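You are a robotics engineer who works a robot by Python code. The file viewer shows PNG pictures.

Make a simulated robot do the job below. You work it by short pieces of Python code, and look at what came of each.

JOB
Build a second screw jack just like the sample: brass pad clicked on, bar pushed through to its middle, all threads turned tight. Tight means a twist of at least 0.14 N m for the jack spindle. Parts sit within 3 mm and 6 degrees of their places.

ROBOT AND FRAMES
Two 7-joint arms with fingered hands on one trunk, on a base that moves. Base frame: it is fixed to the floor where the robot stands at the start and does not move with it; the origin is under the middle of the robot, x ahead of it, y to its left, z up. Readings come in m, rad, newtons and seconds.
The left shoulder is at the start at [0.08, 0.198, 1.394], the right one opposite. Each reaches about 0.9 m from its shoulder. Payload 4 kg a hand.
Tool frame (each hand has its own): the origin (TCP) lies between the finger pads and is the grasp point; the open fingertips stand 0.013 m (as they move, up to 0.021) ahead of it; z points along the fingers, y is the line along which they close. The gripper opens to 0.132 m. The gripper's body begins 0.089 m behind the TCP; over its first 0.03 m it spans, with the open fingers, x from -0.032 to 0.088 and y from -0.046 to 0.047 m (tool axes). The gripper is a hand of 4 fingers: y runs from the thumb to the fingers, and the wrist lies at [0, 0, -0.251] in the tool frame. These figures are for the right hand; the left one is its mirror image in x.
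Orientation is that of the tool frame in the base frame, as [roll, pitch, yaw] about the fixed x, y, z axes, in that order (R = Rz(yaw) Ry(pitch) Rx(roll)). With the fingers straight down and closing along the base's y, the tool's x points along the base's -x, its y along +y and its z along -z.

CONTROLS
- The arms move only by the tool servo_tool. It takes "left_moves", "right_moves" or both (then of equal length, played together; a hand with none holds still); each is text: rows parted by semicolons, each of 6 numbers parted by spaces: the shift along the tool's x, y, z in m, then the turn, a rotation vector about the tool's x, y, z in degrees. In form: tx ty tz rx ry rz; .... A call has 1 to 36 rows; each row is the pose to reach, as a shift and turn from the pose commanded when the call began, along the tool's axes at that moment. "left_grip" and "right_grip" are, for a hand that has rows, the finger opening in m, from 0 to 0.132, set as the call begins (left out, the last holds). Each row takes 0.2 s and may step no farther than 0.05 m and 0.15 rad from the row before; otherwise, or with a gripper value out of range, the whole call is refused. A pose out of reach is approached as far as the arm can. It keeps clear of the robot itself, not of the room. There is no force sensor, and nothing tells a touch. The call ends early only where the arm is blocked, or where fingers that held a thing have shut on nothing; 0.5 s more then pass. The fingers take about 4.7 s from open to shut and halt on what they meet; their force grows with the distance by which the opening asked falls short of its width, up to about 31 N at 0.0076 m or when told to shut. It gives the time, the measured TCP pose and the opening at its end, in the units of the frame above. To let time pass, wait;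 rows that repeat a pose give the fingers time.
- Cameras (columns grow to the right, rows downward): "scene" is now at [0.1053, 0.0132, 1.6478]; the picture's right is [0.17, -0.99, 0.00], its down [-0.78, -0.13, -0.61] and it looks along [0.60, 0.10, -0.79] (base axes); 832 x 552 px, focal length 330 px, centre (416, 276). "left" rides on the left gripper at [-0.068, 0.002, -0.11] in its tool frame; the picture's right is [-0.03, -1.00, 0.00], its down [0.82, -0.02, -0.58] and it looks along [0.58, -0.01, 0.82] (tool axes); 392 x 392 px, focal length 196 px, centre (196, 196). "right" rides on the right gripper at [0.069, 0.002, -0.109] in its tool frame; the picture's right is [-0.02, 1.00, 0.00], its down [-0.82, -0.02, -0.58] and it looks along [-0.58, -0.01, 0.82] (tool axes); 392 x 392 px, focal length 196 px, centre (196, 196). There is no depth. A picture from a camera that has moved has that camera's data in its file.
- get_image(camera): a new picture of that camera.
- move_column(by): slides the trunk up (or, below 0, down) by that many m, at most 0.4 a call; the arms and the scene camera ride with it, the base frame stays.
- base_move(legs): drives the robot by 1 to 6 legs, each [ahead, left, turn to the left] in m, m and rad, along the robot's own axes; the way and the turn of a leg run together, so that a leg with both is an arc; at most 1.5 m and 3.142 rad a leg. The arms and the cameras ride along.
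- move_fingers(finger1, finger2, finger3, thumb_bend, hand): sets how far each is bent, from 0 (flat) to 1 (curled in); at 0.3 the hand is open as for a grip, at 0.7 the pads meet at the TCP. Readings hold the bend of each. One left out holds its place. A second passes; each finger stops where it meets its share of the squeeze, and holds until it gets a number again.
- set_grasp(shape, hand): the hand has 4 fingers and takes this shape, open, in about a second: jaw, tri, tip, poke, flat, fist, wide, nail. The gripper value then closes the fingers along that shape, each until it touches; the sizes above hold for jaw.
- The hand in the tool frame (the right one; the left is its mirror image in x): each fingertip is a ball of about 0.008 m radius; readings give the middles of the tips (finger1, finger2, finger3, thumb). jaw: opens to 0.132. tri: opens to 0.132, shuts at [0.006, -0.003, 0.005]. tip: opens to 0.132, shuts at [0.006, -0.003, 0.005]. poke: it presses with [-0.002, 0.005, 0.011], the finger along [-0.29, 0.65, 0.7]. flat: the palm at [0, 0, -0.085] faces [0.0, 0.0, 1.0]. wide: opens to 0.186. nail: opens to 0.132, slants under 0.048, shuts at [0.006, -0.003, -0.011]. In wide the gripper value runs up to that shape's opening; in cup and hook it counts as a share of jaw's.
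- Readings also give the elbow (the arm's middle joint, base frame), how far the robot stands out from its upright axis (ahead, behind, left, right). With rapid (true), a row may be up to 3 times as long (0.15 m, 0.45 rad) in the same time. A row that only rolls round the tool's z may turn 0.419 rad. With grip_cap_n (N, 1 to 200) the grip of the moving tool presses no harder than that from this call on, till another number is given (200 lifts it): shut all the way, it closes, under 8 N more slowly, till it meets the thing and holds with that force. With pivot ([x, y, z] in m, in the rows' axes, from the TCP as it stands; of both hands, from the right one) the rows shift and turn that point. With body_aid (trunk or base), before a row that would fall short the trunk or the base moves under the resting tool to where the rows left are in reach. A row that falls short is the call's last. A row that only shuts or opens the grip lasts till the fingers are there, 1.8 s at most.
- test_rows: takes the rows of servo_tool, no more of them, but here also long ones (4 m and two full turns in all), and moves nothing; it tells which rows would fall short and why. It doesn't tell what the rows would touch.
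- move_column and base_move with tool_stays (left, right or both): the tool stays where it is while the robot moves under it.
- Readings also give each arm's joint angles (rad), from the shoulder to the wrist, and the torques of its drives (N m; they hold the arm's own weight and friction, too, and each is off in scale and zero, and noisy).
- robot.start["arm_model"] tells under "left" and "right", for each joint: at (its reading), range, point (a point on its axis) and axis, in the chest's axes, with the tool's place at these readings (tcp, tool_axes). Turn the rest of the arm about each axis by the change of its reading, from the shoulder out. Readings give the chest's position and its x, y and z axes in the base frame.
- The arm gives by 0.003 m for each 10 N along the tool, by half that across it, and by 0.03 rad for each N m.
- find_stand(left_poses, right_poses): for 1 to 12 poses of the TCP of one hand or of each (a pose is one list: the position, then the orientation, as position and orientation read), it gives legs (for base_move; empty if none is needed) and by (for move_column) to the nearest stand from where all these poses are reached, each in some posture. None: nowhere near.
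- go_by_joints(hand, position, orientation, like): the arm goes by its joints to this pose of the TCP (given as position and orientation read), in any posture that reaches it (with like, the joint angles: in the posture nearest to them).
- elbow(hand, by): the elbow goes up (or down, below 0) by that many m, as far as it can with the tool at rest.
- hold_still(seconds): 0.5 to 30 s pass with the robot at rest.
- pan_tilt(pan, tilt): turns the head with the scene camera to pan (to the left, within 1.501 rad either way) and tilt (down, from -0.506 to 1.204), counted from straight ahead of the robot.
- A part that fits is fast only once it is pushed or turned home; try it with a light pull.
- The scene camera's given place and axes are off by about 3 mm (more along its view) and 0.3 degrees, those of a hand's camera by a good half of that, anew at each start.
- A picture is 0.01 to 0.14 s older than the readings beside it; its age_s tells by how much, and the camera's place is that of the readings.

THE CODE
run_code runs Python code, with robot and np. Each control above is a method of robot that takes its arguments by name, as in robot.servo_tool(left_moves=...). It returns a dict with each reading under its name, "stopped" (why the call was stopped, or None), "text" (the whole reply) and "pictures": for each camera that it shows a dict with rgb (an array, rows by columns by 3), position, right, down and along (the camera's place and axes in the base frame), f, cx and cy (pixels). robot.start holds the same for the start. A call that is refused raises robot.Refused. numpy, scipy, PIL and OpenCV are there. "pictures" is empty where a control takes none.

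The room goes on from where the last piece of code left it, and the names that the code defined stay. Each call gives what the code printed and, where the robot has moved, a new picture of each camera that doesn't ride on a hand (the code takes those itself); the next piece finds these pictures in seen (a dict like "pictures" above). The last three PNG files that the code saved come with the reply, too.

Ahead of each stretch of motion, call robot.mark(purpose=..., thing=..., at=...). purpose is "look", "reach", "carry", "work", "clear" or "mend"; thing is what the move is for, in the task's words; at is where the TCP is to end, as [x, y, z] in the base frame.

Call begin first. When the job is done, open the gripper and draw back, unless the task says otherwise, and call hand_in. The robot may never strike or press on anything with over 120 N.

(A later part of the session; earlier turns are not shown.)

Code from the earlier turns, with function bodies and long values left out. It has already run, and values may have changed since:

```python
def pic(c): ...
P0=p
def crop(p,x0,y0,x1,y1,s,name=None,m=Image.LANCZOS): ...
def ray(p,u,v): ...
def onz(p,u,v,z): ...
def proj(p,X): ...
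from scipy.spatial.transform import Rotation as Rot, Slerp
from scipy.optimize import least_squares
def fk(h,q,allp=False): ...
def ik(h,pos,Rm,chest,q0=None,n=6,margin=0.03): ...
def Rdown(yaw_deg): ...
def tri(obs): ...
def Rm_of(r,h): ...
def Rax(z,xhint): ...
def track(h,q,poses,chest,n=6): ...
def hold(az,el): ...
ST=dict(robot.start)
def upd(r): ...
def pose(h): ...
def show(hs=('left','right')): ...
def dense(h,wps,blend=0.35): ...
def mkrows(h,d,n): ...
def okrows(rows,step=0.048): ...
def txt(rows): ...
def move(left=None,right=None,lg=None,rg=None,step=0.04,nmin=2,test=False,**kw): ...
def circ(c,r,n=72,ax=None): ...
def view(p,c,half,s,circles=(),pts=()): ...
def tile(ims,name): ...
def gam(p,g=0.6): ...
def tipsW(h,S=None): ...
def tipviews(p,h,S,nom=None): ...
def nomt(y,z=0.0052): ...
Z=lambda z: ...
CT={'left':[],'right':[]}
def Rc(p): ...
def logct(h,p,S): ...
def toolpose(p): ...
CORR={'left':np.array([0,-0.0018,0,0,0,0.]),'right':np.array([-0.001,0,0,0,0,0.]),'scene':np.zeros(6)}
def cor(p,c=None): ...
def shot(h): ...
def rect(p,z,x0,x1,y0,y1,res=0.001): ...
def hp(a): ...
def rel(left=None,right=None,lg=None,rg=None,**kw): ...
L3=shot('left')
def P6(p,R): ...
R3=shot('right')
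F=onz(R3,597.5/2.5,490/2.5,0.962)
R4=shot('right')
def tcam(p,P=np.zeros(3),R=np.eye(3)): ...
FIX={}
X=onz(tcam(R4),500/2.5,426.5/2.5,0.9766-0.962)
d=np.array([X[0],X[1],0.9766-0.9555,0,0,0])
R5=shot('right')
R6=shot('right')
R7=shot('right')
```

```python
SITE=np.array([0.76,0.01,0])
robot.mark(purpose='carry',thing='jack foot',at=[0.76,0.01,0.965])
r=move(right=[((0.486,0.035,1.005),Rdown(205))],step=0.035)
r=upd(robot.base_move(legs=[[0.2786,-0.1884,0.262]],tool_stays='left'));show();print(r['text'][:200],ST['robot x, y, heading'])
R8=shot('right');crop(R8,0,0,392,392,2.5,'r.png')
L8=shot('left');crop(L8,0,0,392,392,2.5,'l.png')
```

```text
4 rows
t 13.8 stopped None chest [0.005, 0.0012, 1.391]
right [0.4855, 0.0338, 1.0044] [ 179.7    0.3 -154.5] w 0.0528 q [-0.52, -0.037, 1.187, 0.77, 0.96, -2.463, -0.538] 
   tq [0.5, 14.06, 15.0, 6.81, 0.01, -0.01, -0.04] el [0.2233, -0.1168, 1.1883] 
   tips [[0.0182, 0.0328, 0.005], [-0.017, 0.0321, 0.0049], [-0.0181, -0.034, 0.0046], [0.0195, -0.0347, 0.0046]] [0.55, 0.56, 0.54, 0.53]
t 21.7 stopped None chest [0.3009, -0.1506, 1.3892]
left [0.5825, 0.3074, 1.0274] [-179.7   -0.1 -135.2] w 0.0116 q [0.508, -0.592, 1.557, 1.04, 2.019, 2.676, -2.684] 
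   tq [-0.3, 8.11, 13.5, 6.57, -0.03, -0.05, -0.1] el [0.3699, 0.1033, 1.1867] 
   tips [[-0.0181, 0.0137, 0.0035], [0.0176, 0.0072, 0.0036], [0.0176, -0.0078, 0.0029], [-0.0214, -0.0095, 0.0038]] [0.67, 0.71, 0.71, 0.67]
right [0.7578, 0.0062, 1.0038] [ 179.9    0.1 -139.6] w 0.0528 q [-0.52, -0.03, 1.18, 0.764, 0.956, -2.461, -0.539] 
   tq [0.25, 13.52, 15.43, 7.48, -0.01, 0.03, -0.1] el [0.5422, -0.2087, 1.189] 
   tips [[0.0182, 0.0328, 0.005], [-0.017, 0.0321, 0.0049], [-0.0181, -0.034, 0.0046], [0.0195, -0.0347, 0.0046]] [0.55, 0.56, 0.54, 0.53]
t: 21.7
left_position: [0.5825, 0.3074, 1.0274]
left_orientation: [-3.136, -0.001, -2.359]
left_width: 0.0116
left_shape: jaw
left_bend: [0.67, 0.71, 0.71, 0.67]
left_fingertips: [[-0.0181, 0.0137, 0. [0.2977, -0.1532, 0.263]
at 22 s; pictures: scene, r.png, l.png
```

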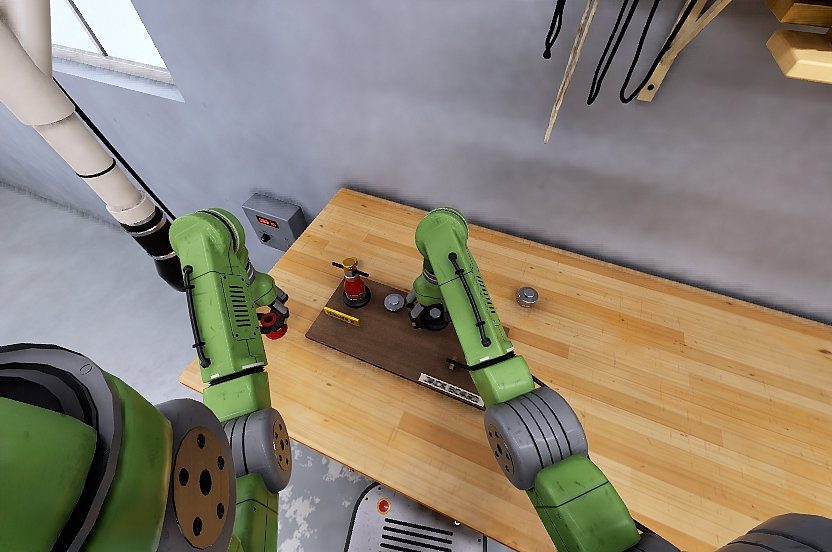

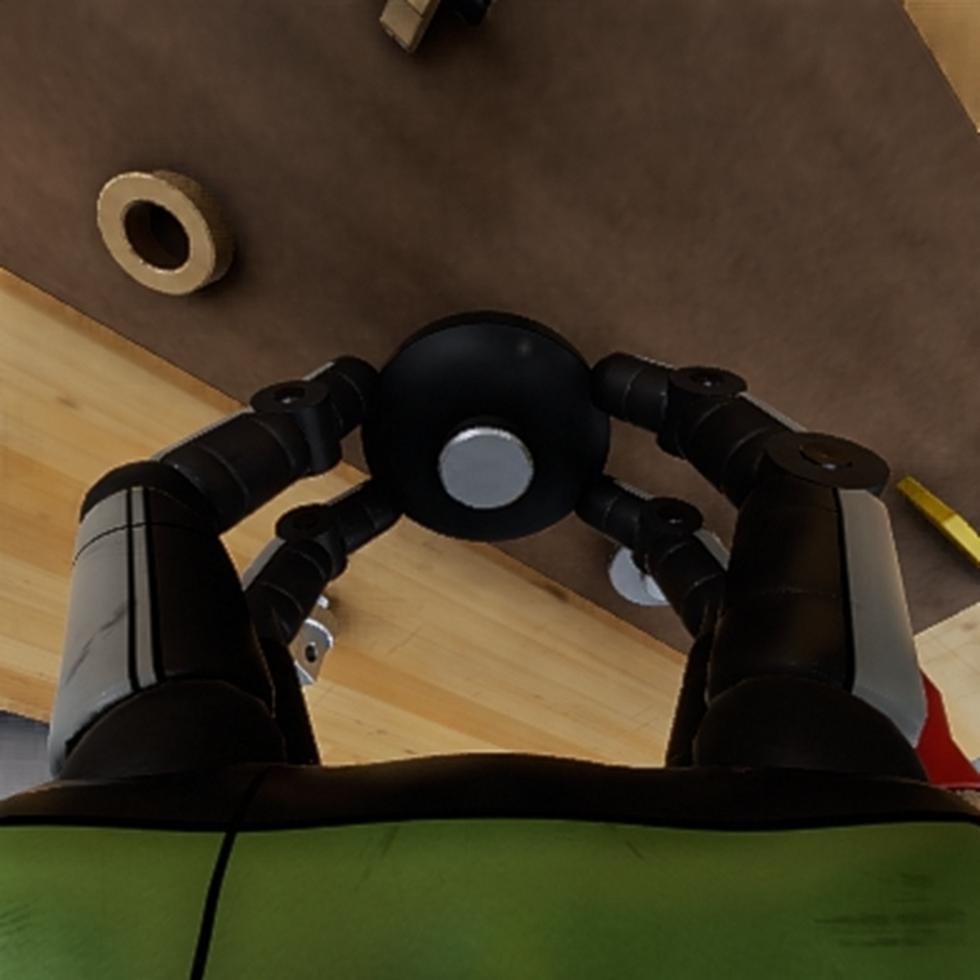

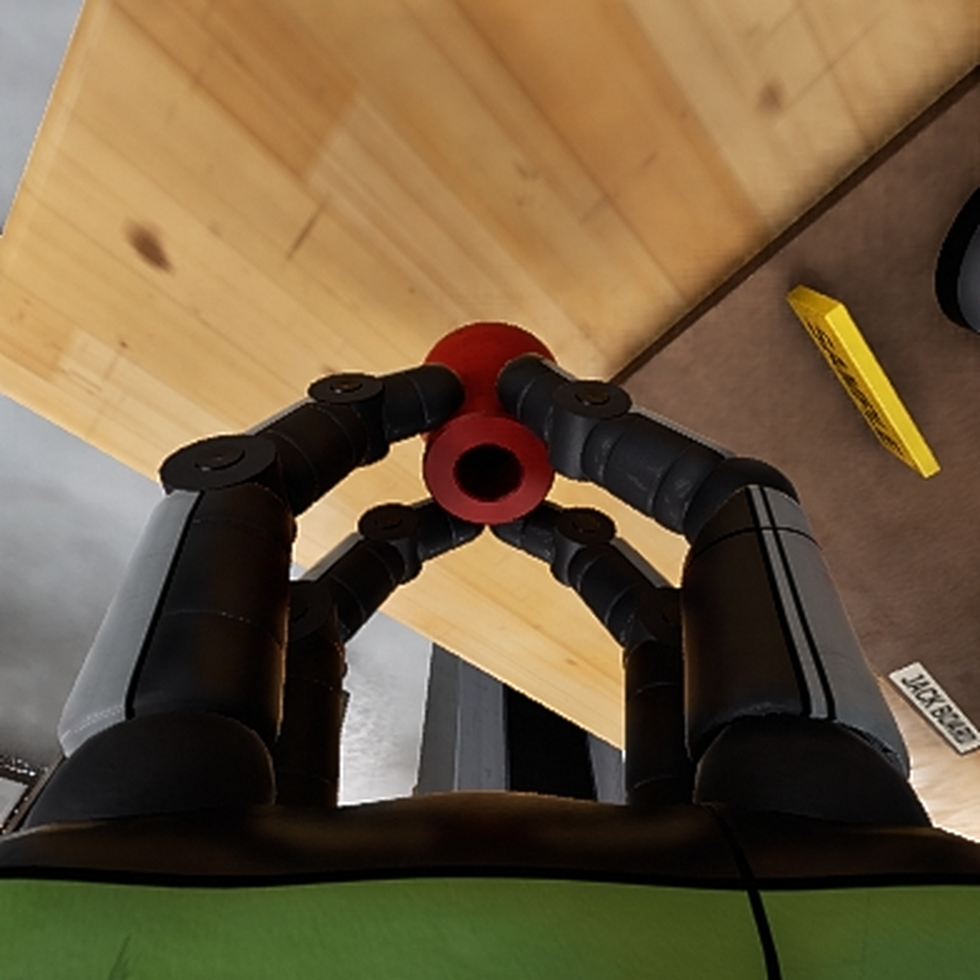

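```python
P2=shot('scene')
tile([view(gam(P2,.8),(353,283),30,10),view(gam(P2,.8),(394,302),16,10),view(gam(P2,.8),(527,297),16,10)],'a.png')
tile([view(gam(R4),(232,290),22,12),view(gam(L3),(222,62),22,12)],'b.png')
print('ring',tri([(R8,155/2.5,233/2.5),(P0,493.1,239)]))
print('thick',tri([(P2,528,294),(P0,521,205.5)]),'thin',tri([(P2,394,299.5),(P0,419,229.7)]),'sample top',tri([(P2,350,261.5),(P0,381.9,198.3)]))
```

```text
ring (array([ 0.7718, -0.0893,  0.9798]), [array([-2.16, -0.31]), array([-0.33,  0.22])])
thick (array([ 0.9133, -0.1674,  0.9919]), [array([-0.3 , -0.29]), array([0.31, 0.19])]) thin (array([0.7693, 0.118 , 0.9839]), [array([-0.13, -0.18]), array([0.16, 0.15])]) sample top (array([0.7567, 0.2133, 1.0921]), [array([-0.33, -0.51]), array([0.36, 0.41])])
at 22 s; pictures: a.png, b.png
```

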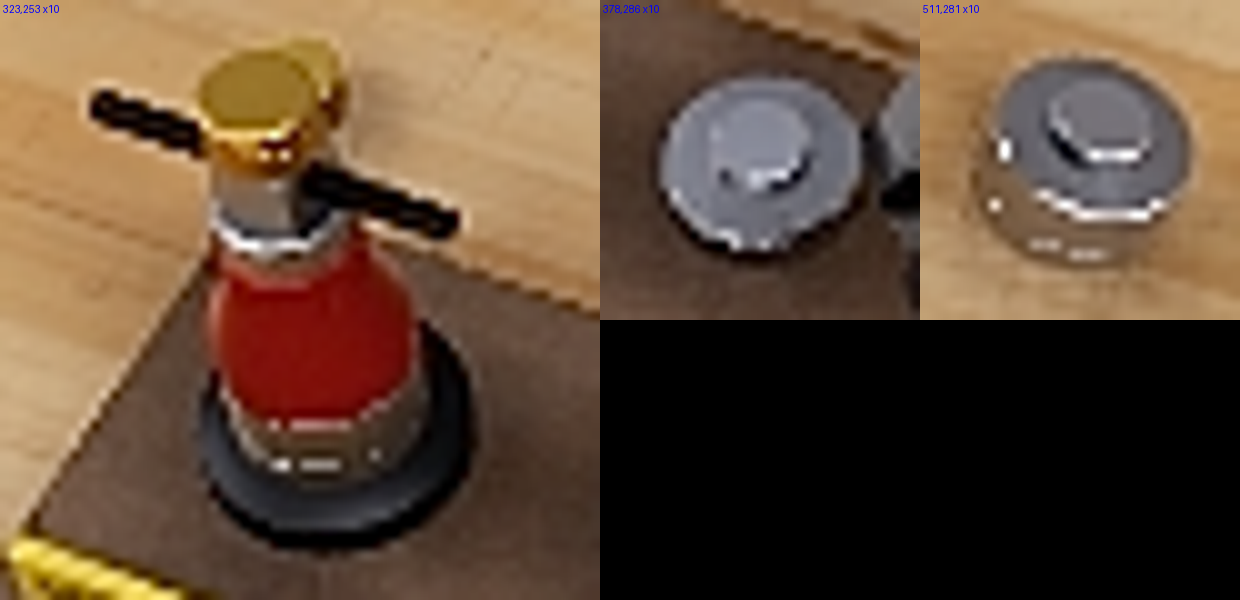

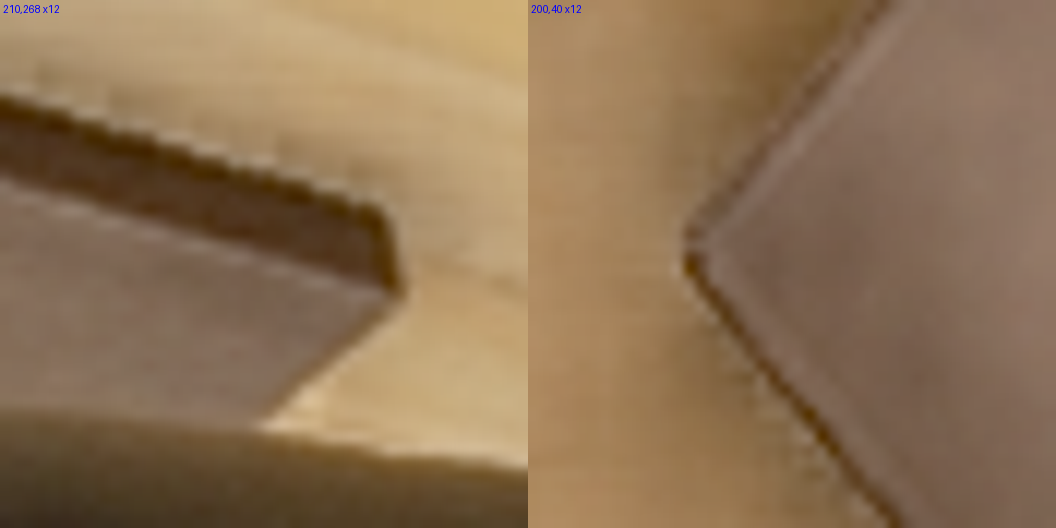

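```python
def height(p,B,u,v):
    o,d=ray(p,u,v); s=((B-o)[:2]@d[:2])/(d[:2]@d[:2]); return o+s*d
B=onz(R4,210+385/12,268+207/12,0.940);print(B,height(R4,B,210+403/12,268+297/12))
B=onz(R4,210+200/12,268+153/12,0.940);print(B,height(R4,B,210+212/12,268+242/12))
B=onz(P2,323+32.5,253+48.8,0.965);print('sample ring',height(P2,B,323+31,253+42.3)[2]-0.965)
B=onz(P2,511+16.5,281+26.8,0.943);print('tall ring',height(P2,B,511+18,281+21.3)[2]-0.943)
B=onz(P2,378+16.5,286+26.8,0.955);print('low ring',height(P2,B,378+16.3,286+24)[2]-0.955)
B=onz(P0,355+355/12,185+637/12,0.965);print('sample ring',height(P0,B,355+345/12,185+553/12)[2]-0.965)
B=onz(P0,440+79,185+33.2,0.943);print('tall ring',height(P0,B,440+81,185+27)[2]-0.943)
B=onz(P0,355+765/12,185+660/12,0.955);print('low ring',height(P0,B,355+765/12,185+622/12)[2]-0.955)
```

```text
[0.6125 0.2619 0.94  ] [0.6125 0.2619 0.9503]
[0.6134 0.2378 0.94  ] [0.6134 0.2378 0.9502]
sample ring 0.028117585084625696
tall ring 0.02300956137899235
low ring 0.012892362382760814
sample ring 0.027956474600575487
tall ring 0.025211052258674593
low ring 0.013007726187806323
at 22 s; pictures: none, as the robot has not moved
```

```python
r=move(right=[((0.758,0.008,0.975),Rdown(220)),((0.758,0.008,0.9632),Rdown(220))],step=0.012)
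R9=shot('right');crop(R9,0,0,392,392,2.5,'r.png')
```

```text
5 rows
t 23.2 stopped None chest [0.3005, -0.1515, 1.39]
right [0.7568, 0.0077, 0.9662] [ 180.     0.1 -140. ] w 0.0529 q [-0.524, -0.007, 1.056, 0.796, 0.864, -2.334, -0.62] 
   tq [-0.03, 12.72, 12.91, 5.69, 0.23, 0.15, -0.1] el [0.5417, -0.2076, 1.1707] 
   tips [[0.0182, 0.0328, 0.005], [-0.017, 0.0321, 0.0049], [-0.0181, -0.034, 0.0046], [0.0195, -0.0347, 0.0046]] [0.55, 0.56, 0.54, 0.53]
at 23 s; pictures: scene, r.png
```

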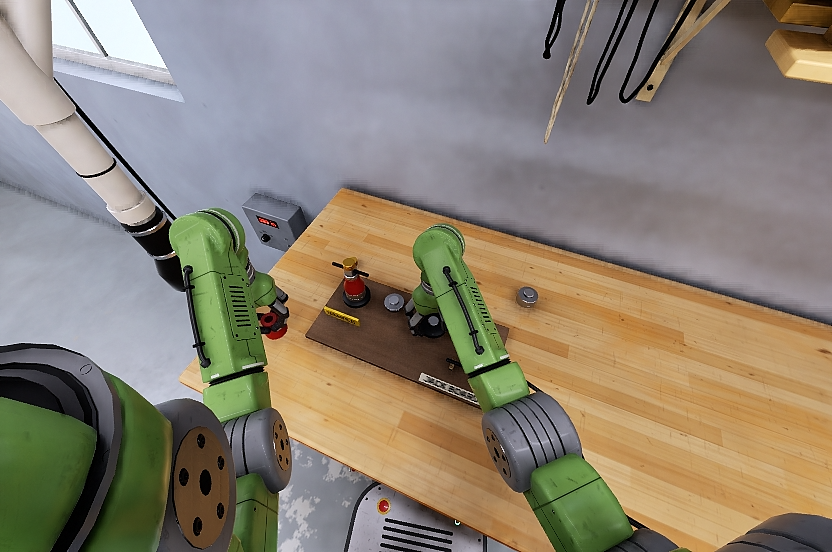

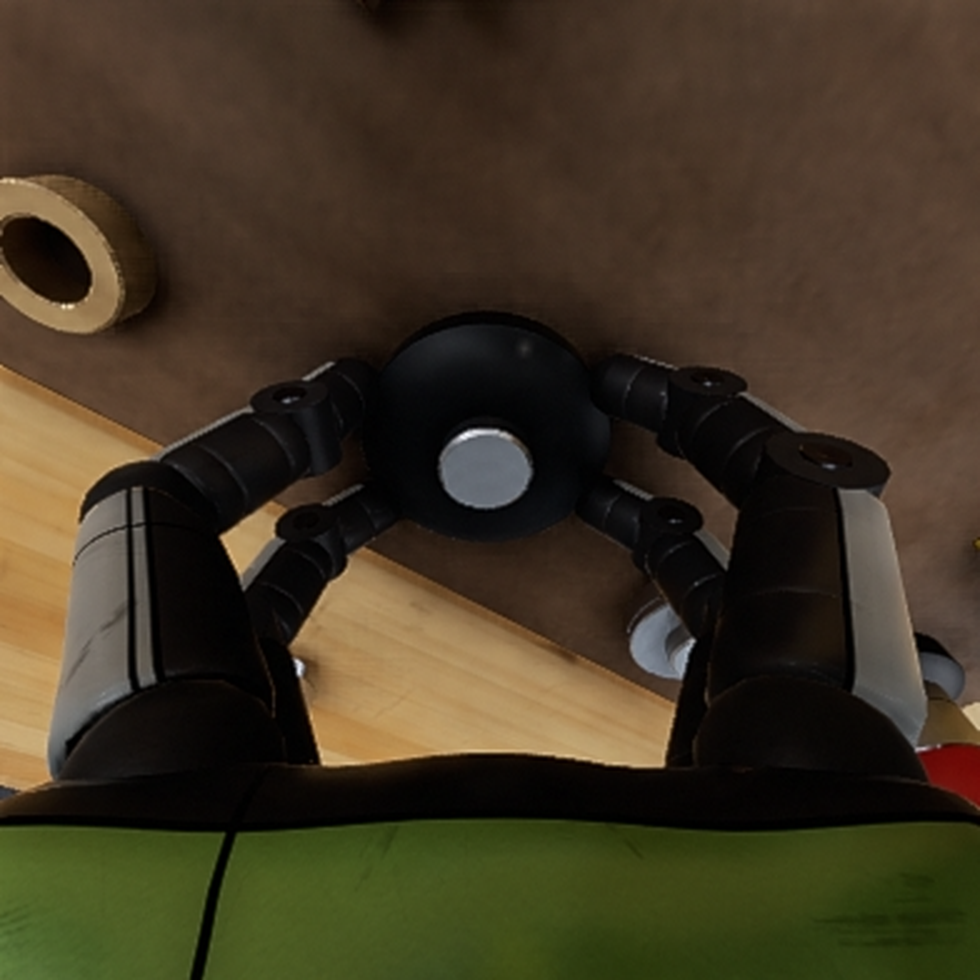

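```python
robot.mark(purpose='clear',thing='jack foot',at=[0.758,0.008,0.99])
r=rel(right=[[0,0,-0.0015,0,0,0]]*2,rg=0.07)
T=onz(P2,528.8,293.5,0.977);print(T)
robot.mark(purpose='reach',thing='tall steel ring',at=[T[0],T[1],0.962])
r=move(right=[((0.762,0.004,1.005),Rdown(219)),((0.83,-0.08,1.035),Rdown(210)),((T[0]-0.003,T[1],1.01),Rdown(200))])
R10=shot('right');crop(R10,0,0,392,392,2.5,'r.png')
P3=shot('scene');view(P3,(440,300),60,9).save('a.png')
```

```text
t 24.1 stopped None chest [0.3006, -0.1513, 1.3899]
right [0.7566, 0.0085, 0.9662] [ 179.9    0.1 -139.9] w 0.0623 q [-0.524, -0.012, 1.061, 0.796, 0.867, -2.335, -0.618] 
   tq [0.4, 11.22, 12.76, 6.28, -0.1, 0.08, -0.09] el [0.5402, -0.2062, 1.17] 
   tips [[0.0177, 0.0384, 0.0056], [-0.0175, 0.037, 0.0055], [-0.0177, -0.0394, 0.0048], [0.0189, -0.0398, 0.0041]] [0.52, 0.52, 0.51, 0.5]
[ 0.9268 -0.171   0.977 ]
11 rows
t 27.6 stopped None chest [0.3017, -0.1521, 1.3885]
right [0.9249, -0.1728, 1.0093] [ 180.     0.2 -159.9] w 0.0703 q [-0.03, 0.264, 0.974, 0.641, 0.902, -2.388, -0.728] 
   tq [0.15, 15.1, 13.74, 5.89, -0.01, 0.07, -0.05] el [0.6312, -0.2616, 1.205] 
   tips [[0.0181, 0.0433, 0.0052], [-0.0178, 0.0428, 0.0052], [-0.0172, -0.043, 0.0049], [0.0182, -0.0428, 0.0046]] [0.49, 0.49, 0.49, 0.48]
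at 28 s; pictures: scene, r.png, a.png
```

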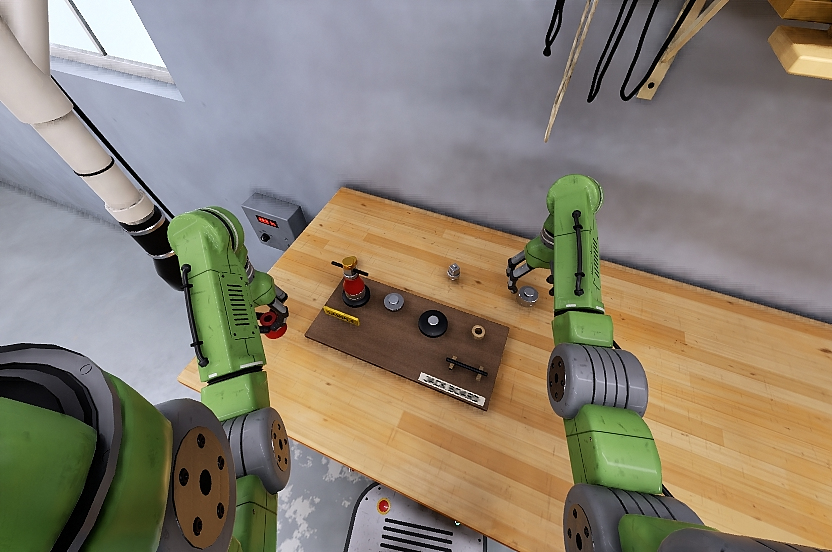

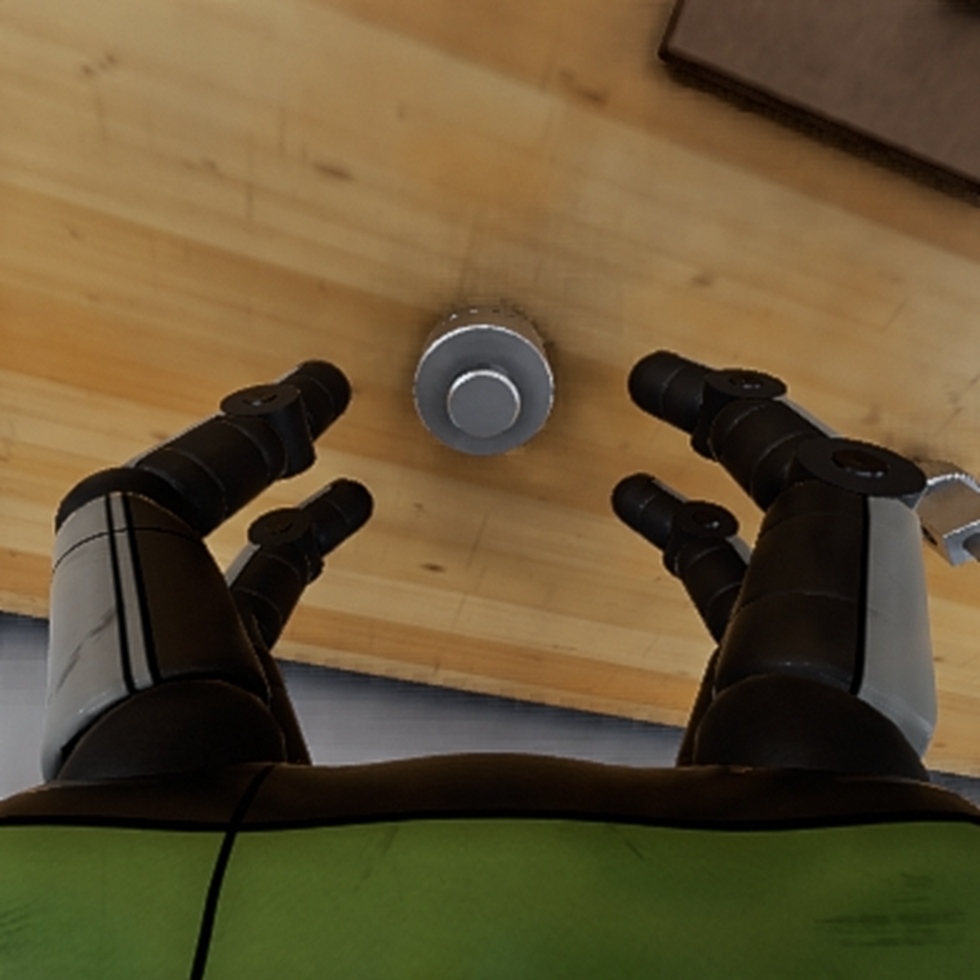

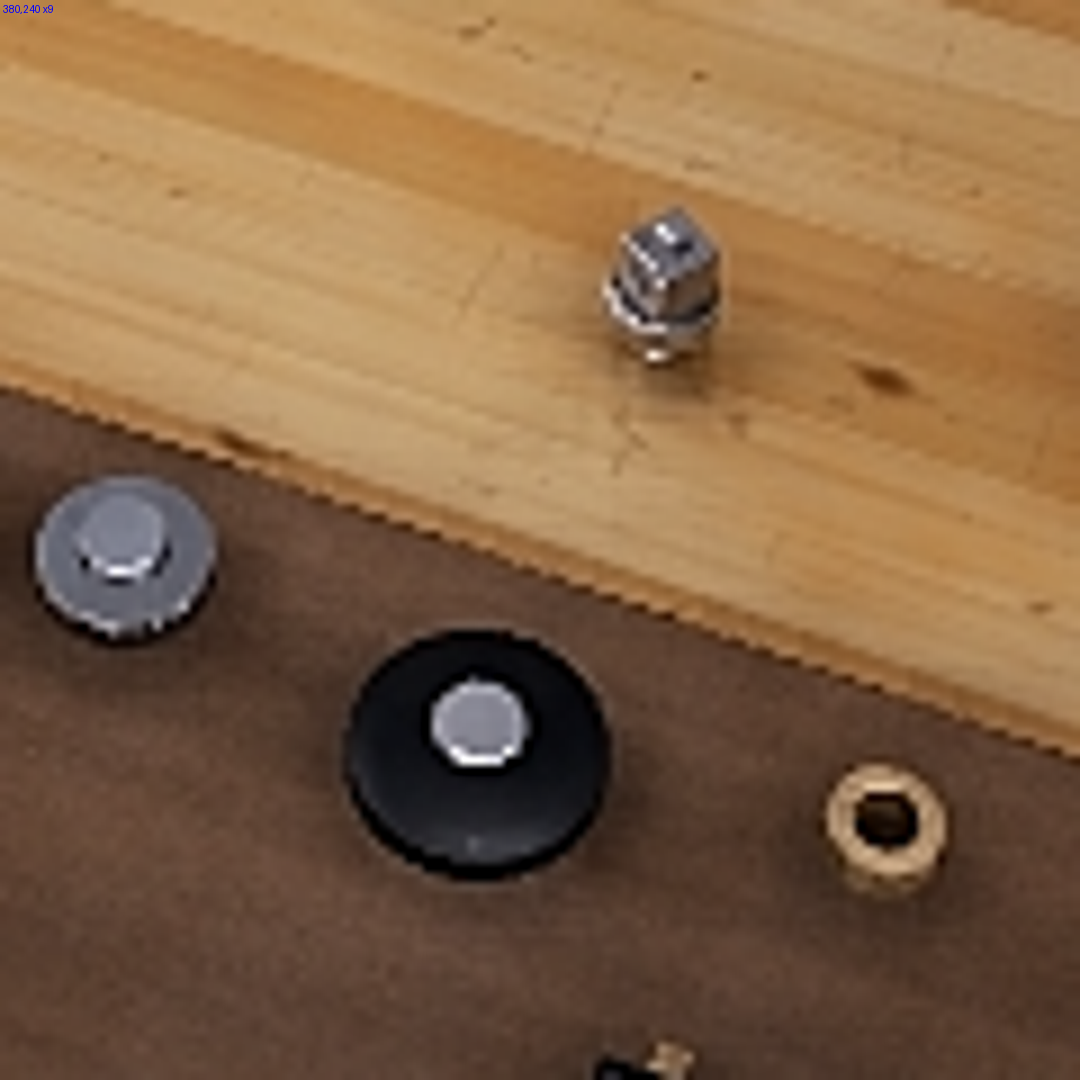

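```python
from scipy.ndimage import map_coordinates, gaussian_filter1d
def edges(p,c,r,arcs=((0,360),),w=3.0,sign=0,chan=None,da=6):
    im=p['rgb'].astype(float); g=np.sqrt(im.mean(-1)) if chan is None else chan(im)
    out=[];c=np.array(c,float)
    for a0,a1 in arcs:
        for a in np.radians(np.arange(a0,a1,da)):
            e=np.array([np.cos(a),np.sin(a),0]);t=np.array([-e[1],e[0],0])
            u=proj(p,c+r*e);tt=proj(p,c+r*e+1e-4*t)-u;n=np.array([tt[1],-tt[0]]);n/=np.linalg.norm(n)
            if n@(proj(p,c+r*1.01*e)-u)<0:n=-n
            s=np.arange(-w-1,w+1.01,0.1);pts=u+s[:,None]*n
            v=map_coordinates(g,[pts[:,1]-.5,pts[:,0]-.5],order=3,mode='nearest');dv=gaussian_filter1d(v,4,order=1)
            sc=np.abs(dv) if sign==0 else dv*sign; sc[:10]=-9;sc[-10:]=-9
            out.append(pts[sc.argmax()])
    return np.array(out)
def fitc(p,c,r,free='r',it=2,**kw):
    c=np.array(c,float)
    for k in range(it):
        E=edges(p,c,r,**kw); D=np.array([ray(p,*e)[1] for e in E]);o=p['position']
        def res(x):
            z,rr=(c[2],x[2]) if free=='r' else ((x[2],r) if free=='z' else (c[2],r))
            X=o+D*((z-o[2])/D[:,2])[:,None];return (np.hypot(X[:,0]-x[0],X[:,1]-x[1])-rr)*1000
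        s=least_squares(res,[c[0],c[1],r if free=='r' else c[2]],loss='soft_l1',f_scale=0.2,x_scale=1e-3)
        c[:2]=s.x[:2]
        if free=='r':r=s.x[2]
        if free=='z':c[2]=s.x[2]
        kw['w']=min(kw.get('w',3),1.5)
    print('fit',(c*1000).round(2),'r %.2f'%(r*1000),'res %.2f'%np.median(np.abs(s.fun)));return c,r
print(np.mean([c[0] for c in CT['right']],0),np.std([c[0] for c in CT['right']],0))
FIX['right']=(np.mean([c[0] for c in CT['right']],0),Rot.from_matrix([c[1] for c in CT['right']]).mean().as_matrix())
t6=tcam(R6);t10=tcam(R10)
a=fitc(t6,onz(t6,194.4,187,-0.007),0.012,sign=-1);b=fitc(t6,[0,0,0.013],0.032,sign=1,arcs=((-40,41),),free='n');c_=fitc(t6,[0,0,0.003],0.032,sign=1,arcs=((140,220),(80,100),(260,280)))
d=fitc(t10,onz(t10,484/2.5,403/2.5,0.032),0.012,sign=-1);e=fitc(t10,onz(t10,484/2.5,392/2.5,0.042),0.024)
tile([view(gam(t6),(195,170),55,6,[a,b,c_]),view(gam(t10),(194,153),36,9,[d,e,(e[0]+Z(.026),e[1])])],'a.png')
```

```text
[ 0.0673  0.002  -0.1096] [0.0008 0.0007 0.0009]
fit [ 0.63 -1.78 -7.  ] r 12.07 res 0.09
fit [ 1.88 -1.7  13.  ] r 32.00 res 0.07
fit [ 0.95 -1.64  3.  ] r 32.82 res 0.09
fit [-0.05 -2.71 32.  ] r 11.53 res 0.09
fit [-1.3 -2.7 42. ] r 23.41 res 0.15
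at 28 s; pictures: a.png
```

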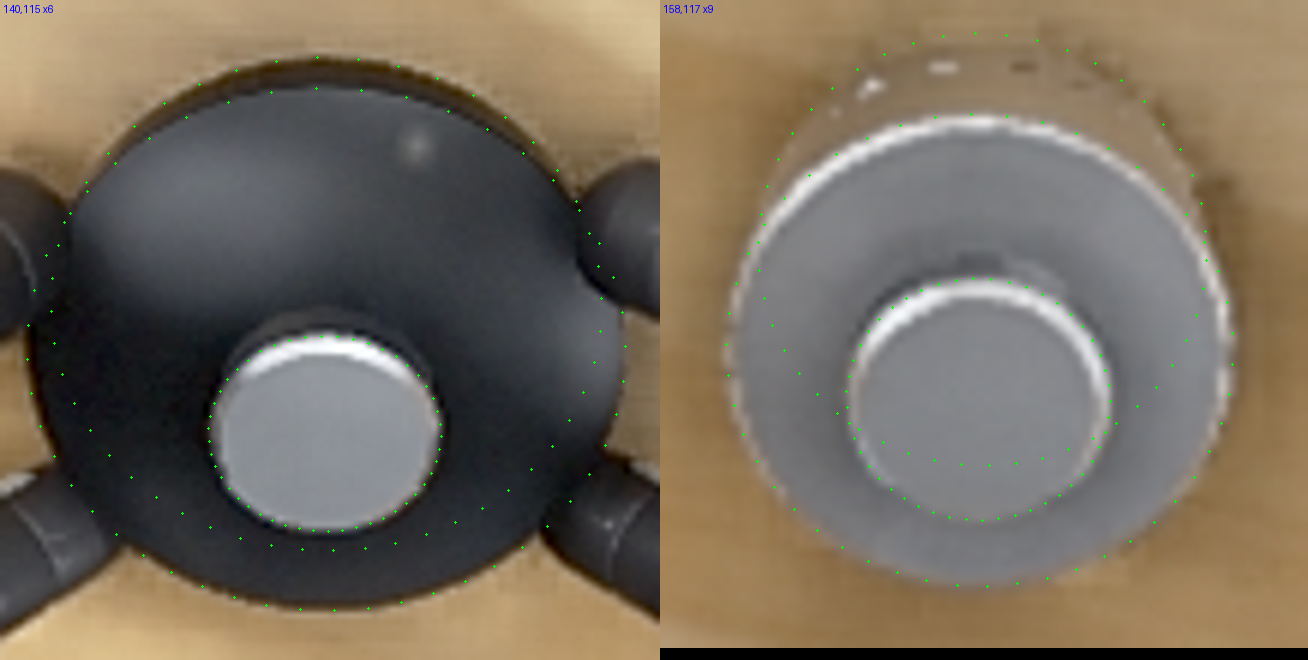

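```python
CORR['right'][0]=-0.0003
def line(d,fr): 
    d=np.r_[d,np.zeros(6-len(d))]; return [np.r_[d[:2]*min(1,f*1.6),d[2]*f,d[3:]*min(1,f*1.6)] for f in fr]
r=rel(right=line([-0.0026,-0.002,0.050],(0.2,0.55,0.85,1)),rg=0.055)
R11=shot('right');t11=tcam(R11)
d=fitc(t11,[0,0,-0.013],0.012,sign=-1,w=5);e=fitc(t11,[0,0,-0.005],0.024,w=5)
view(gam(t11),(196,180),70,7,[d,e,(e[0]+Z(.024),e[1])]).save('a.png')
```

```text
t 28.9 stopped None chest [0.3016, -0.1521, 1.3885]
right [0.9272, -0.1729, 0.9603] [ 179.9    0.1 -160. ] w 0.0555 q [-0.028, 0.281, 0.826, 0.674, 0.792, -2.222, -0.84] 
   tq [-0.07, 14.99, 13.43, 6.7, -0.1, 0.08, -0.14] el [0.63, -0.2638, 1.1861] 
   tips [[0.0173, 0.0353, 0.0054], [-0.0173, 0.0352, 0.0047], [-0.0181, -0.0355, 0.0045], [0.018, -0.0348, 0.0051]] [0.54, 0.54, 0.54, 0.53]
fit [  0.32  -0.94 -13.  ] r 11.81 res 0.08
fit [-0.29 -1.05 -5.  ] r 23.66 res 0.24
at 29 s; pictures: scene, a.png
```

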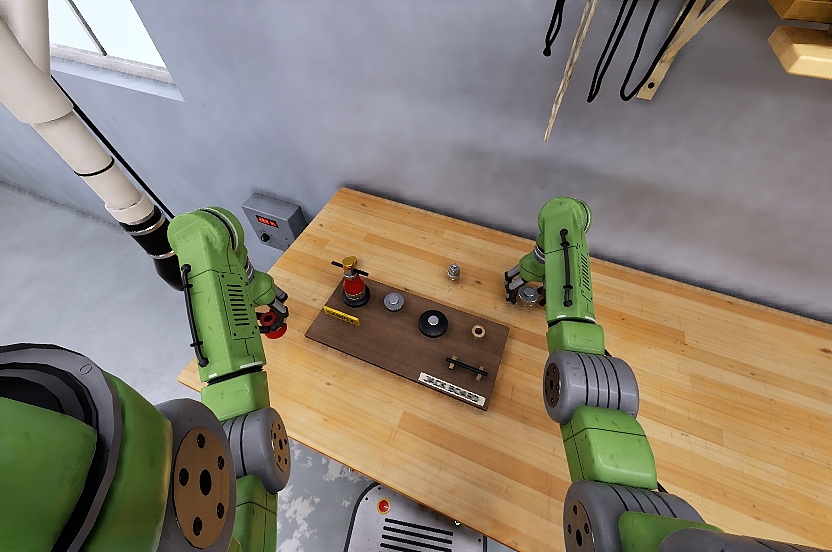

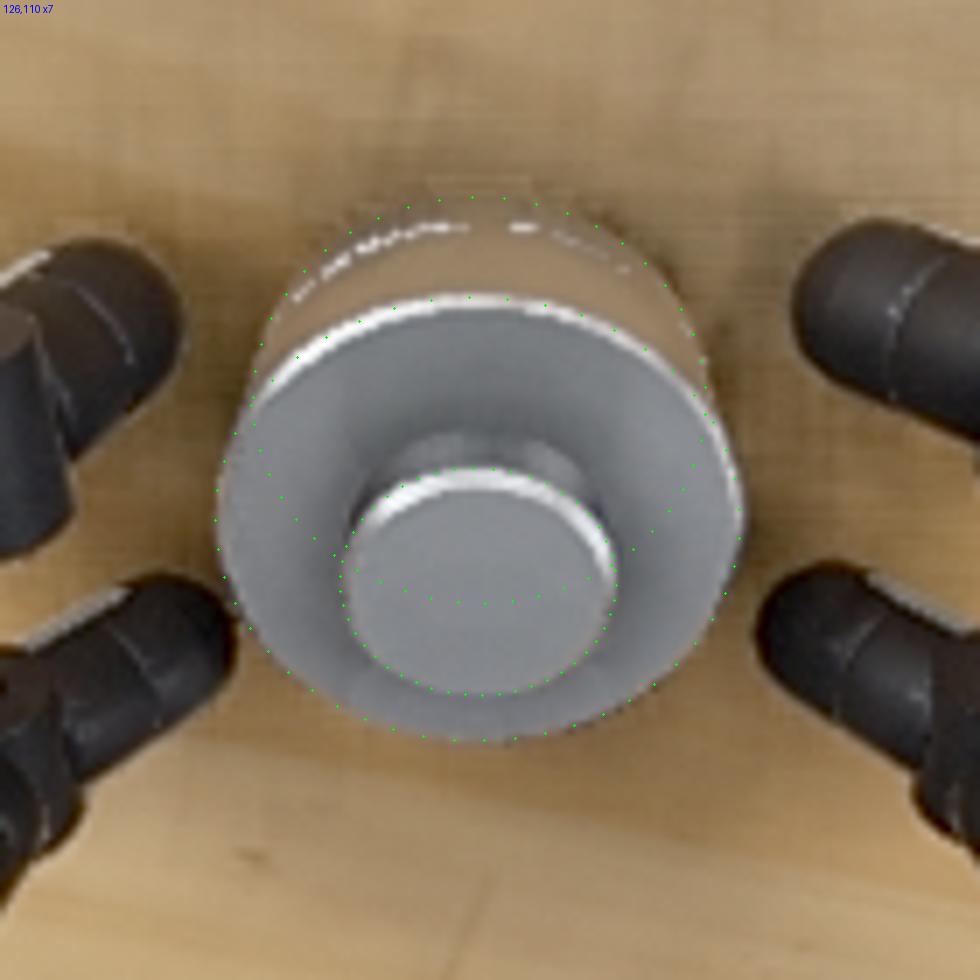

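```python
r=rel(right=[[0,-0.0004,0,0,0,0]]*3,rg=0.0,grip_cap_n=25)
R12=shot('right')
if 0.025<ST['right_width']<0.045:
    robot.mark(purpose='carry',thing='tall steel ring',at=[0.757,0.008,0.983])
    r=move(right=[((0.922,-0.168,1.0),Rdown(201)),((0.83,-0.075,1.035),Rdown(211)),((0.762,0.002,1.022),Rdown(220)),((0.757,0.007,1.0),Rdown(220))])
R13=shot('right');t13=tcam(R13)
d=fitc(t13,[0,0,-0.013],0.012,sign=-1,w=5);e=fitc(t13,[0,0,-0.005],0.024,w=5)
view(gam(t13,.5),(196,170),70,7,[d,e,(e[0]+Z(.024),e[1]),([0,0,ST['right_position'][2]-0.952],0.0328)]).save('a.png')
```

```text
t 31.6 stopped None chest [0.3022, -0.1521, 1.3885]
right [0.9264, -0.1731, 0.958] [ 179.9    0.3 -160. ] w 0.0317 q [-0.026, 0.278, 0.829, 0.677, 0.792, -2.222, -0.841] 
   tq [0.54, 17.65, 14.61, 7.36, -0.03, -0.01, -0.06] el [0.6335, -0.2676, 1.1828] 
   tips [[0.0185, 0.0201, 0.0041], [-0.0177, 0.021, 0.0041], [-0.0178, -0.022, 0.004], [0.02, -0.0215, 0.0041]] [0.63, 0.63, 0.62, 0.6]
12 rows
t 35.2 stopped None chest [0.3011, -0.1523, 1.387]
right [0.7605, 0.0071, 1.0015] [-179.9   -0.2 -140.1] w 0.0318 q [-0.52, -0.016, 1.206, 0.71, 0.939, -2.443, -0.545] 
   tq [0.18, 14.21, 15.06, 7.3, -0.03, 0.07, -0.13] el [0.5439, -0.205, 1.1889] 
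   tips [[0.0185, 0.0201, 0.0041], [-0.0177, 0.021, 0.0041], [-0.0178, -0.022, 0.004], [0.019, -0.0223, 0.0045]] [0.63, 0.63, 0.62, 0.6]
fit [ -1.78  -1.06 -13.  ] r 11.81 res 0.20
fit [-1.96 -0.83 -5.  ] r 24.09 res 0.11
at 35 s; pictures: scene, a.png
```

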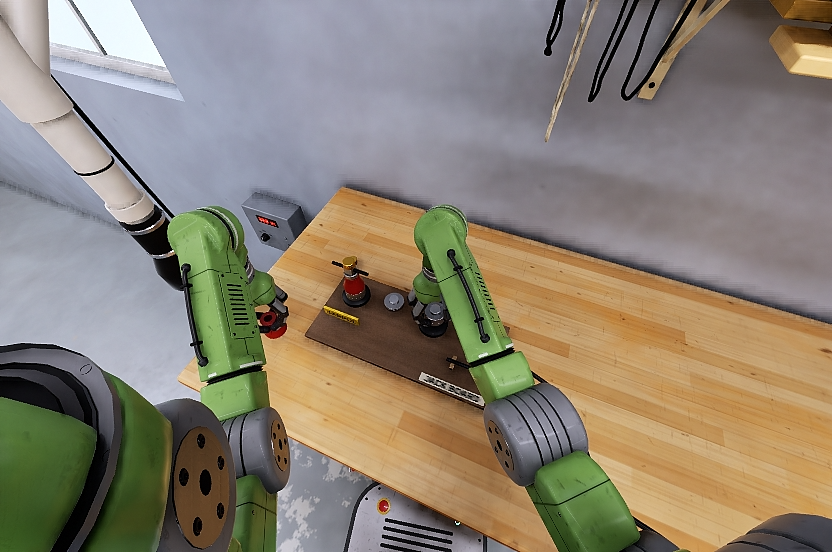

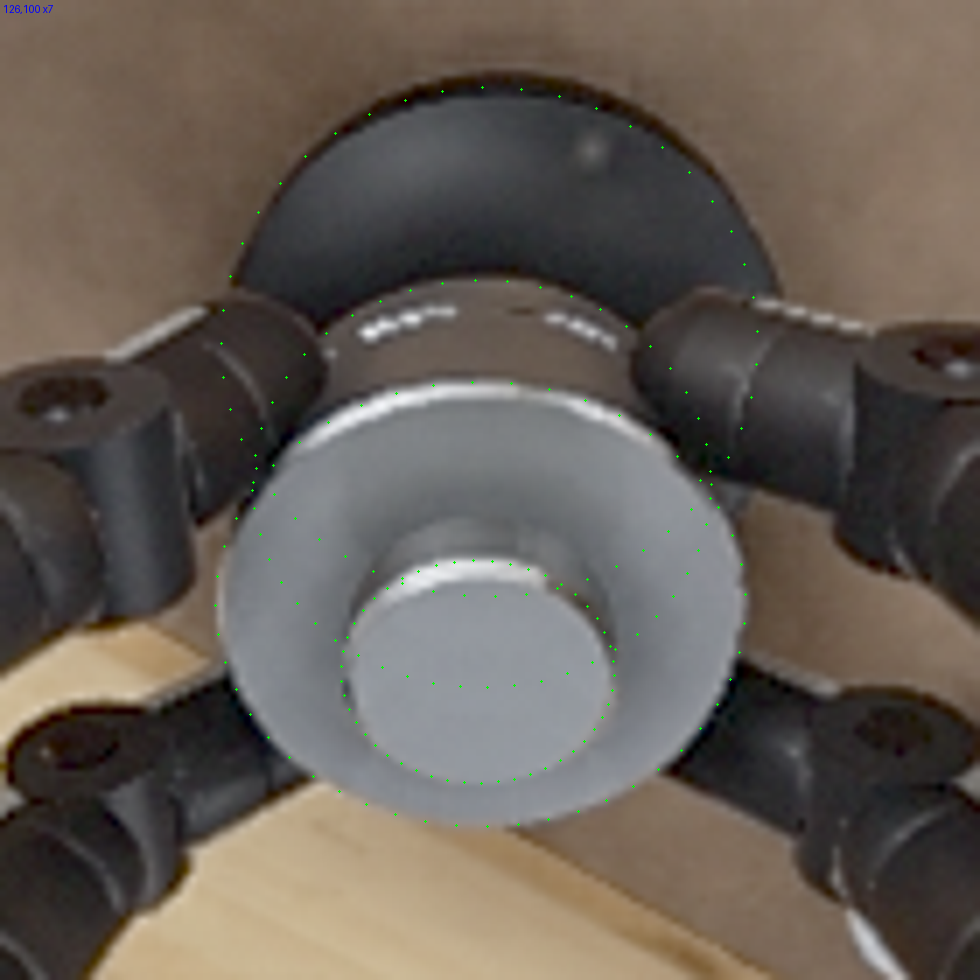

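```python
R13=shot('right');t13=tcam(R13);t9=tcam(R9)
print(toolpose(R9)[0],toolpose(R13)[0],toolpose(R12)[0],toolpose(R11)[0])
b0=fitc(t9,[0.001,0,0.013],0.0328,sign=1,arcs=((-45,46),),free='n')
b=fitc(t13,[0.002,0.002,0.0485],0.0328,sign=1,arcs=((-50,51),),free='n')
b2=fitc(t13,[0.002,0.002,0.0385],0.0328,sign=1,arcs=((-90,-60),(65,95)),free='n')
e=fitc(t13,[0,0,-0.0073],0.0235,arcs=((-35,35),(70,110),(160,200),(250,290)))
e2=fitc(t13,[0,0,0.0167],0.0235,sign=-1,arcs=((-35,36),),free='n')
view(gam(t13,.5),(196,170),70,7,[b,b2,e,e2]).save('a.png')
```

```text
[0.7578 0.008  0.9657] [0.7601 0.0071 1.0011] [ 0.9271 -0.1736  0.9586] [ 0.9272 -0.1726  0.9594]
fit [ 1.08 -0.94 13.  ] r 32.80 res 0.04
fit [ 1.68  1.68 48.5 ] r 32.80 res 0.05
fit [ 2.56  1.68 38.5 ] r 32.80 res 0.39
fit [-0.41 -0.85 -7.3 ] r 23.56 res 0.11
fit [-0.19 -0.79 16.7 ] r 23.50 res 0.04
at 35 s; pictures: a.png
```

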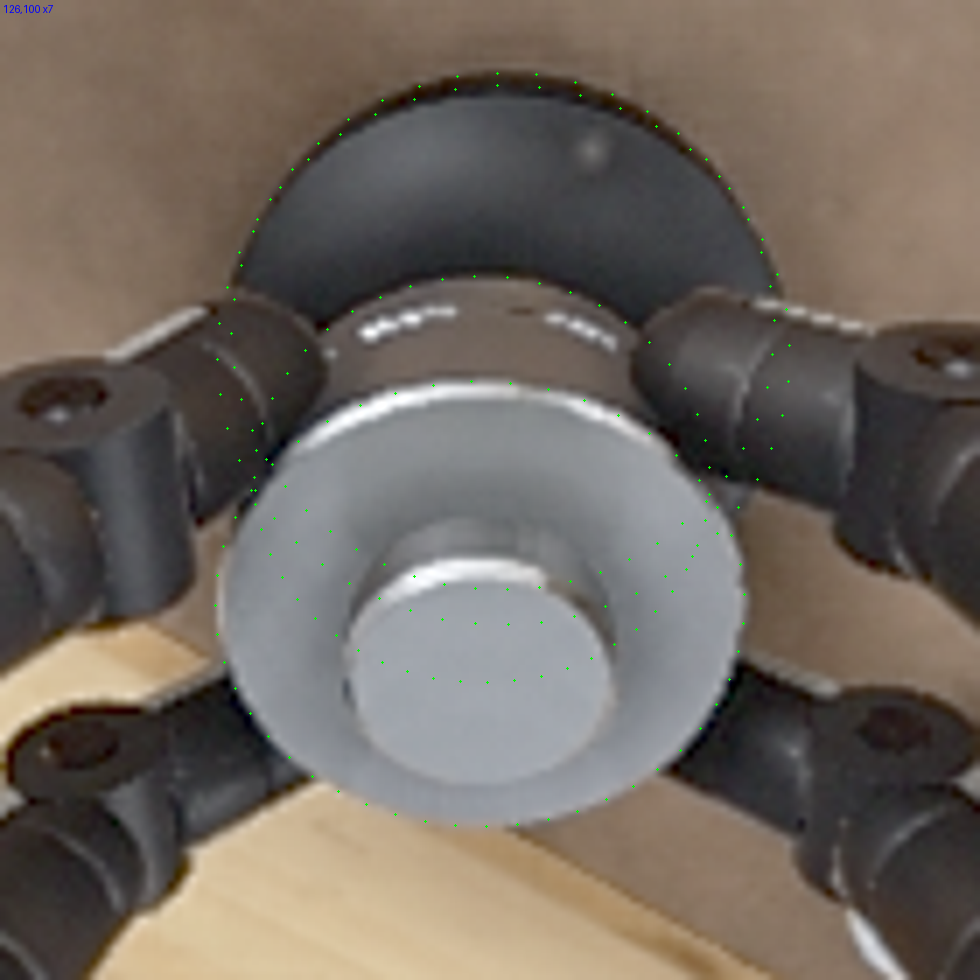

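```python
r=rel(right=[[0.0012,0.0018,0.004,0,0,0],[0.0016,0.0025,0.009,0,0,0],[0.0016,0.0025,0.013,0,0,0],[0.0016,0.0025,0.017,0,0,0]])
def chk_sp(zf):
    p=shot('right');t=tcam(p);print(toolpose(p)[0])
    b=fitc(t,[0.0,-0.001,zf],0.0328,sign=1,arcs=((-45,46),),free='n')
    e=fitc(t,[0,0,-0.0073],0.0235,arcs=((-35,35),(70,110),(160,200),(250,290)))
    view(gam(t,.5),(196,170),70,7,[b,e]).save('a.png');return p
R14=chk_sp(0.0315)
```

```text
t 36.5 stopped None chest [0.3011, -0.1522, 1.387]
right [0.7556, 0.0077, 0.9851] [-179.9   -0.2 -140.1] w 0.0318 q [-0.527, -0.03, 1.164, 0.738, 0.901, -2.391, -0.576] 
   tq [0.2, 13.21, 14.61, 7.69, -0.03, 0.04, -0.12] el [0.5425, -0.2095, 1.183] 
   tips [[0.0185, 0.0201, 0.0041], [-0.0177, 0.021, 0.0041], [-0.0178, -0.022, 0.004], [0.019, -0.0223, 0.0045]] [0.63, 0.63, 0.62, 0.6]
[0.7566 0.0075 0.9842]
fit [-0.29 -0.96 31.5 ] r 32.80 res 0.06
fit [-0.38 -0.83 -7.3 ] r 23.55 res 0.07
at 37 s; pictures: scene, a.png
```

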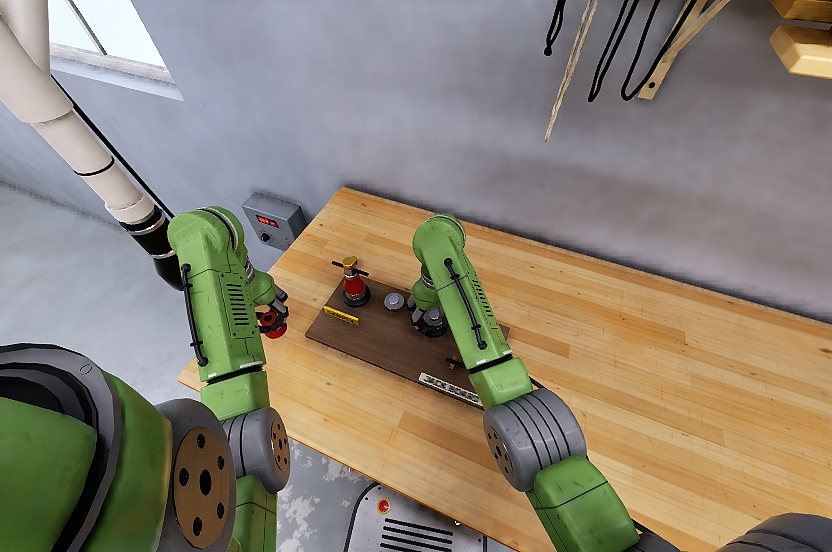

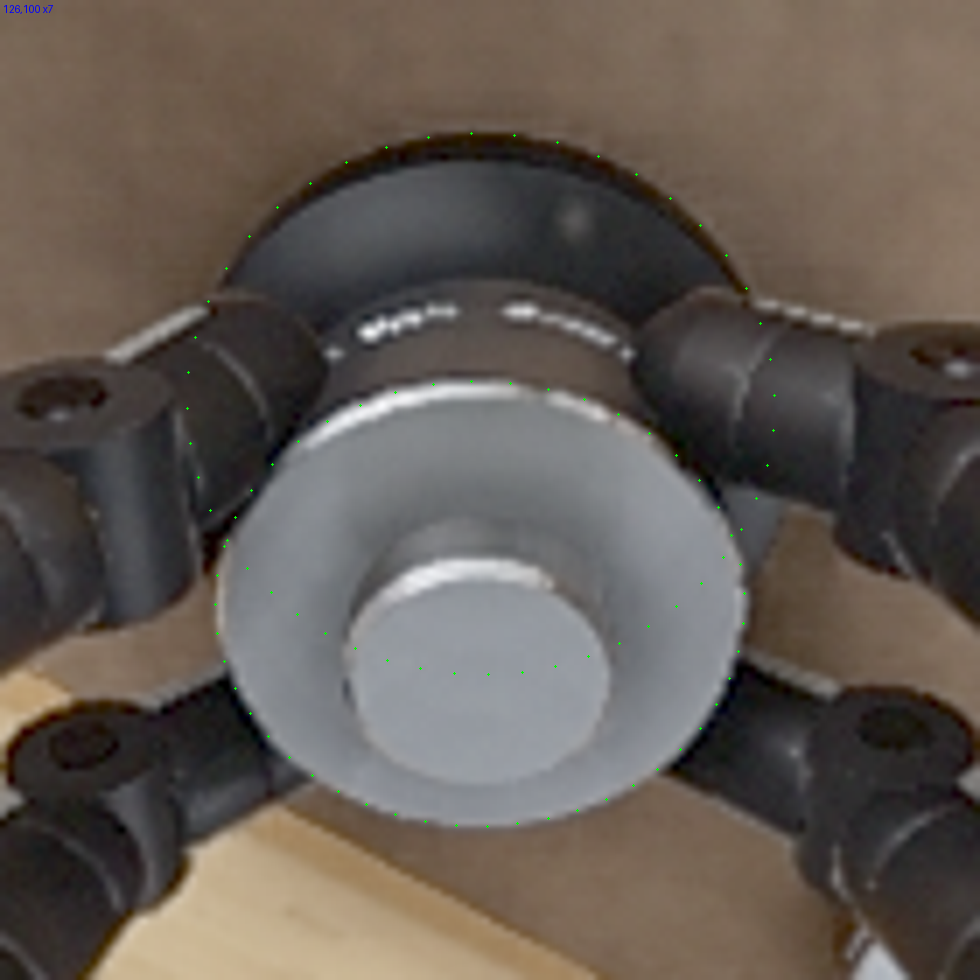

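```python
robot.mark(purpose='work',thing='tall steel ring on the foot',at=[0.756,0.008,0.98])
r=rel(right=[[0,0,z,0,0,0] for z in (0.003,0.006,0.009,0.011)])
R15=chk_sp(0.0285)
```

```text
t 37.8 stopped None chest [0.2982, -0.1522, 1.3877]
right [0.7567, 0.0073, 0.9833] [-179.8    0.4 -140.1] w 0.032 q [-0.525, -0.023, 1.147, 0.744, 0.887, -2.372, -0.588] 
   tq [-0.03, 5.66, 6.99, 0.94, 0.27, 0.58, -0.08] el [0.5423, -0.2075, 1.1791] 
   tips [[0.0185, 0.0201, 0.0041], [-0.0177, 0.021, 0.0041], [-0.0178, -0.022, 0.004], [0.019, -0.0223, 0.0045]] [0.63, 0.63, 0.62, 0.6]
[0.7552 0.0071 0.9831]
fit [ 0.17 -0.98 28.5 ] r 32.80 res 0.08
fit [-0.83 -0.95 -7.3 ] r 23.75 res 0.10
at 38 s; pictures: scene, a.png
```

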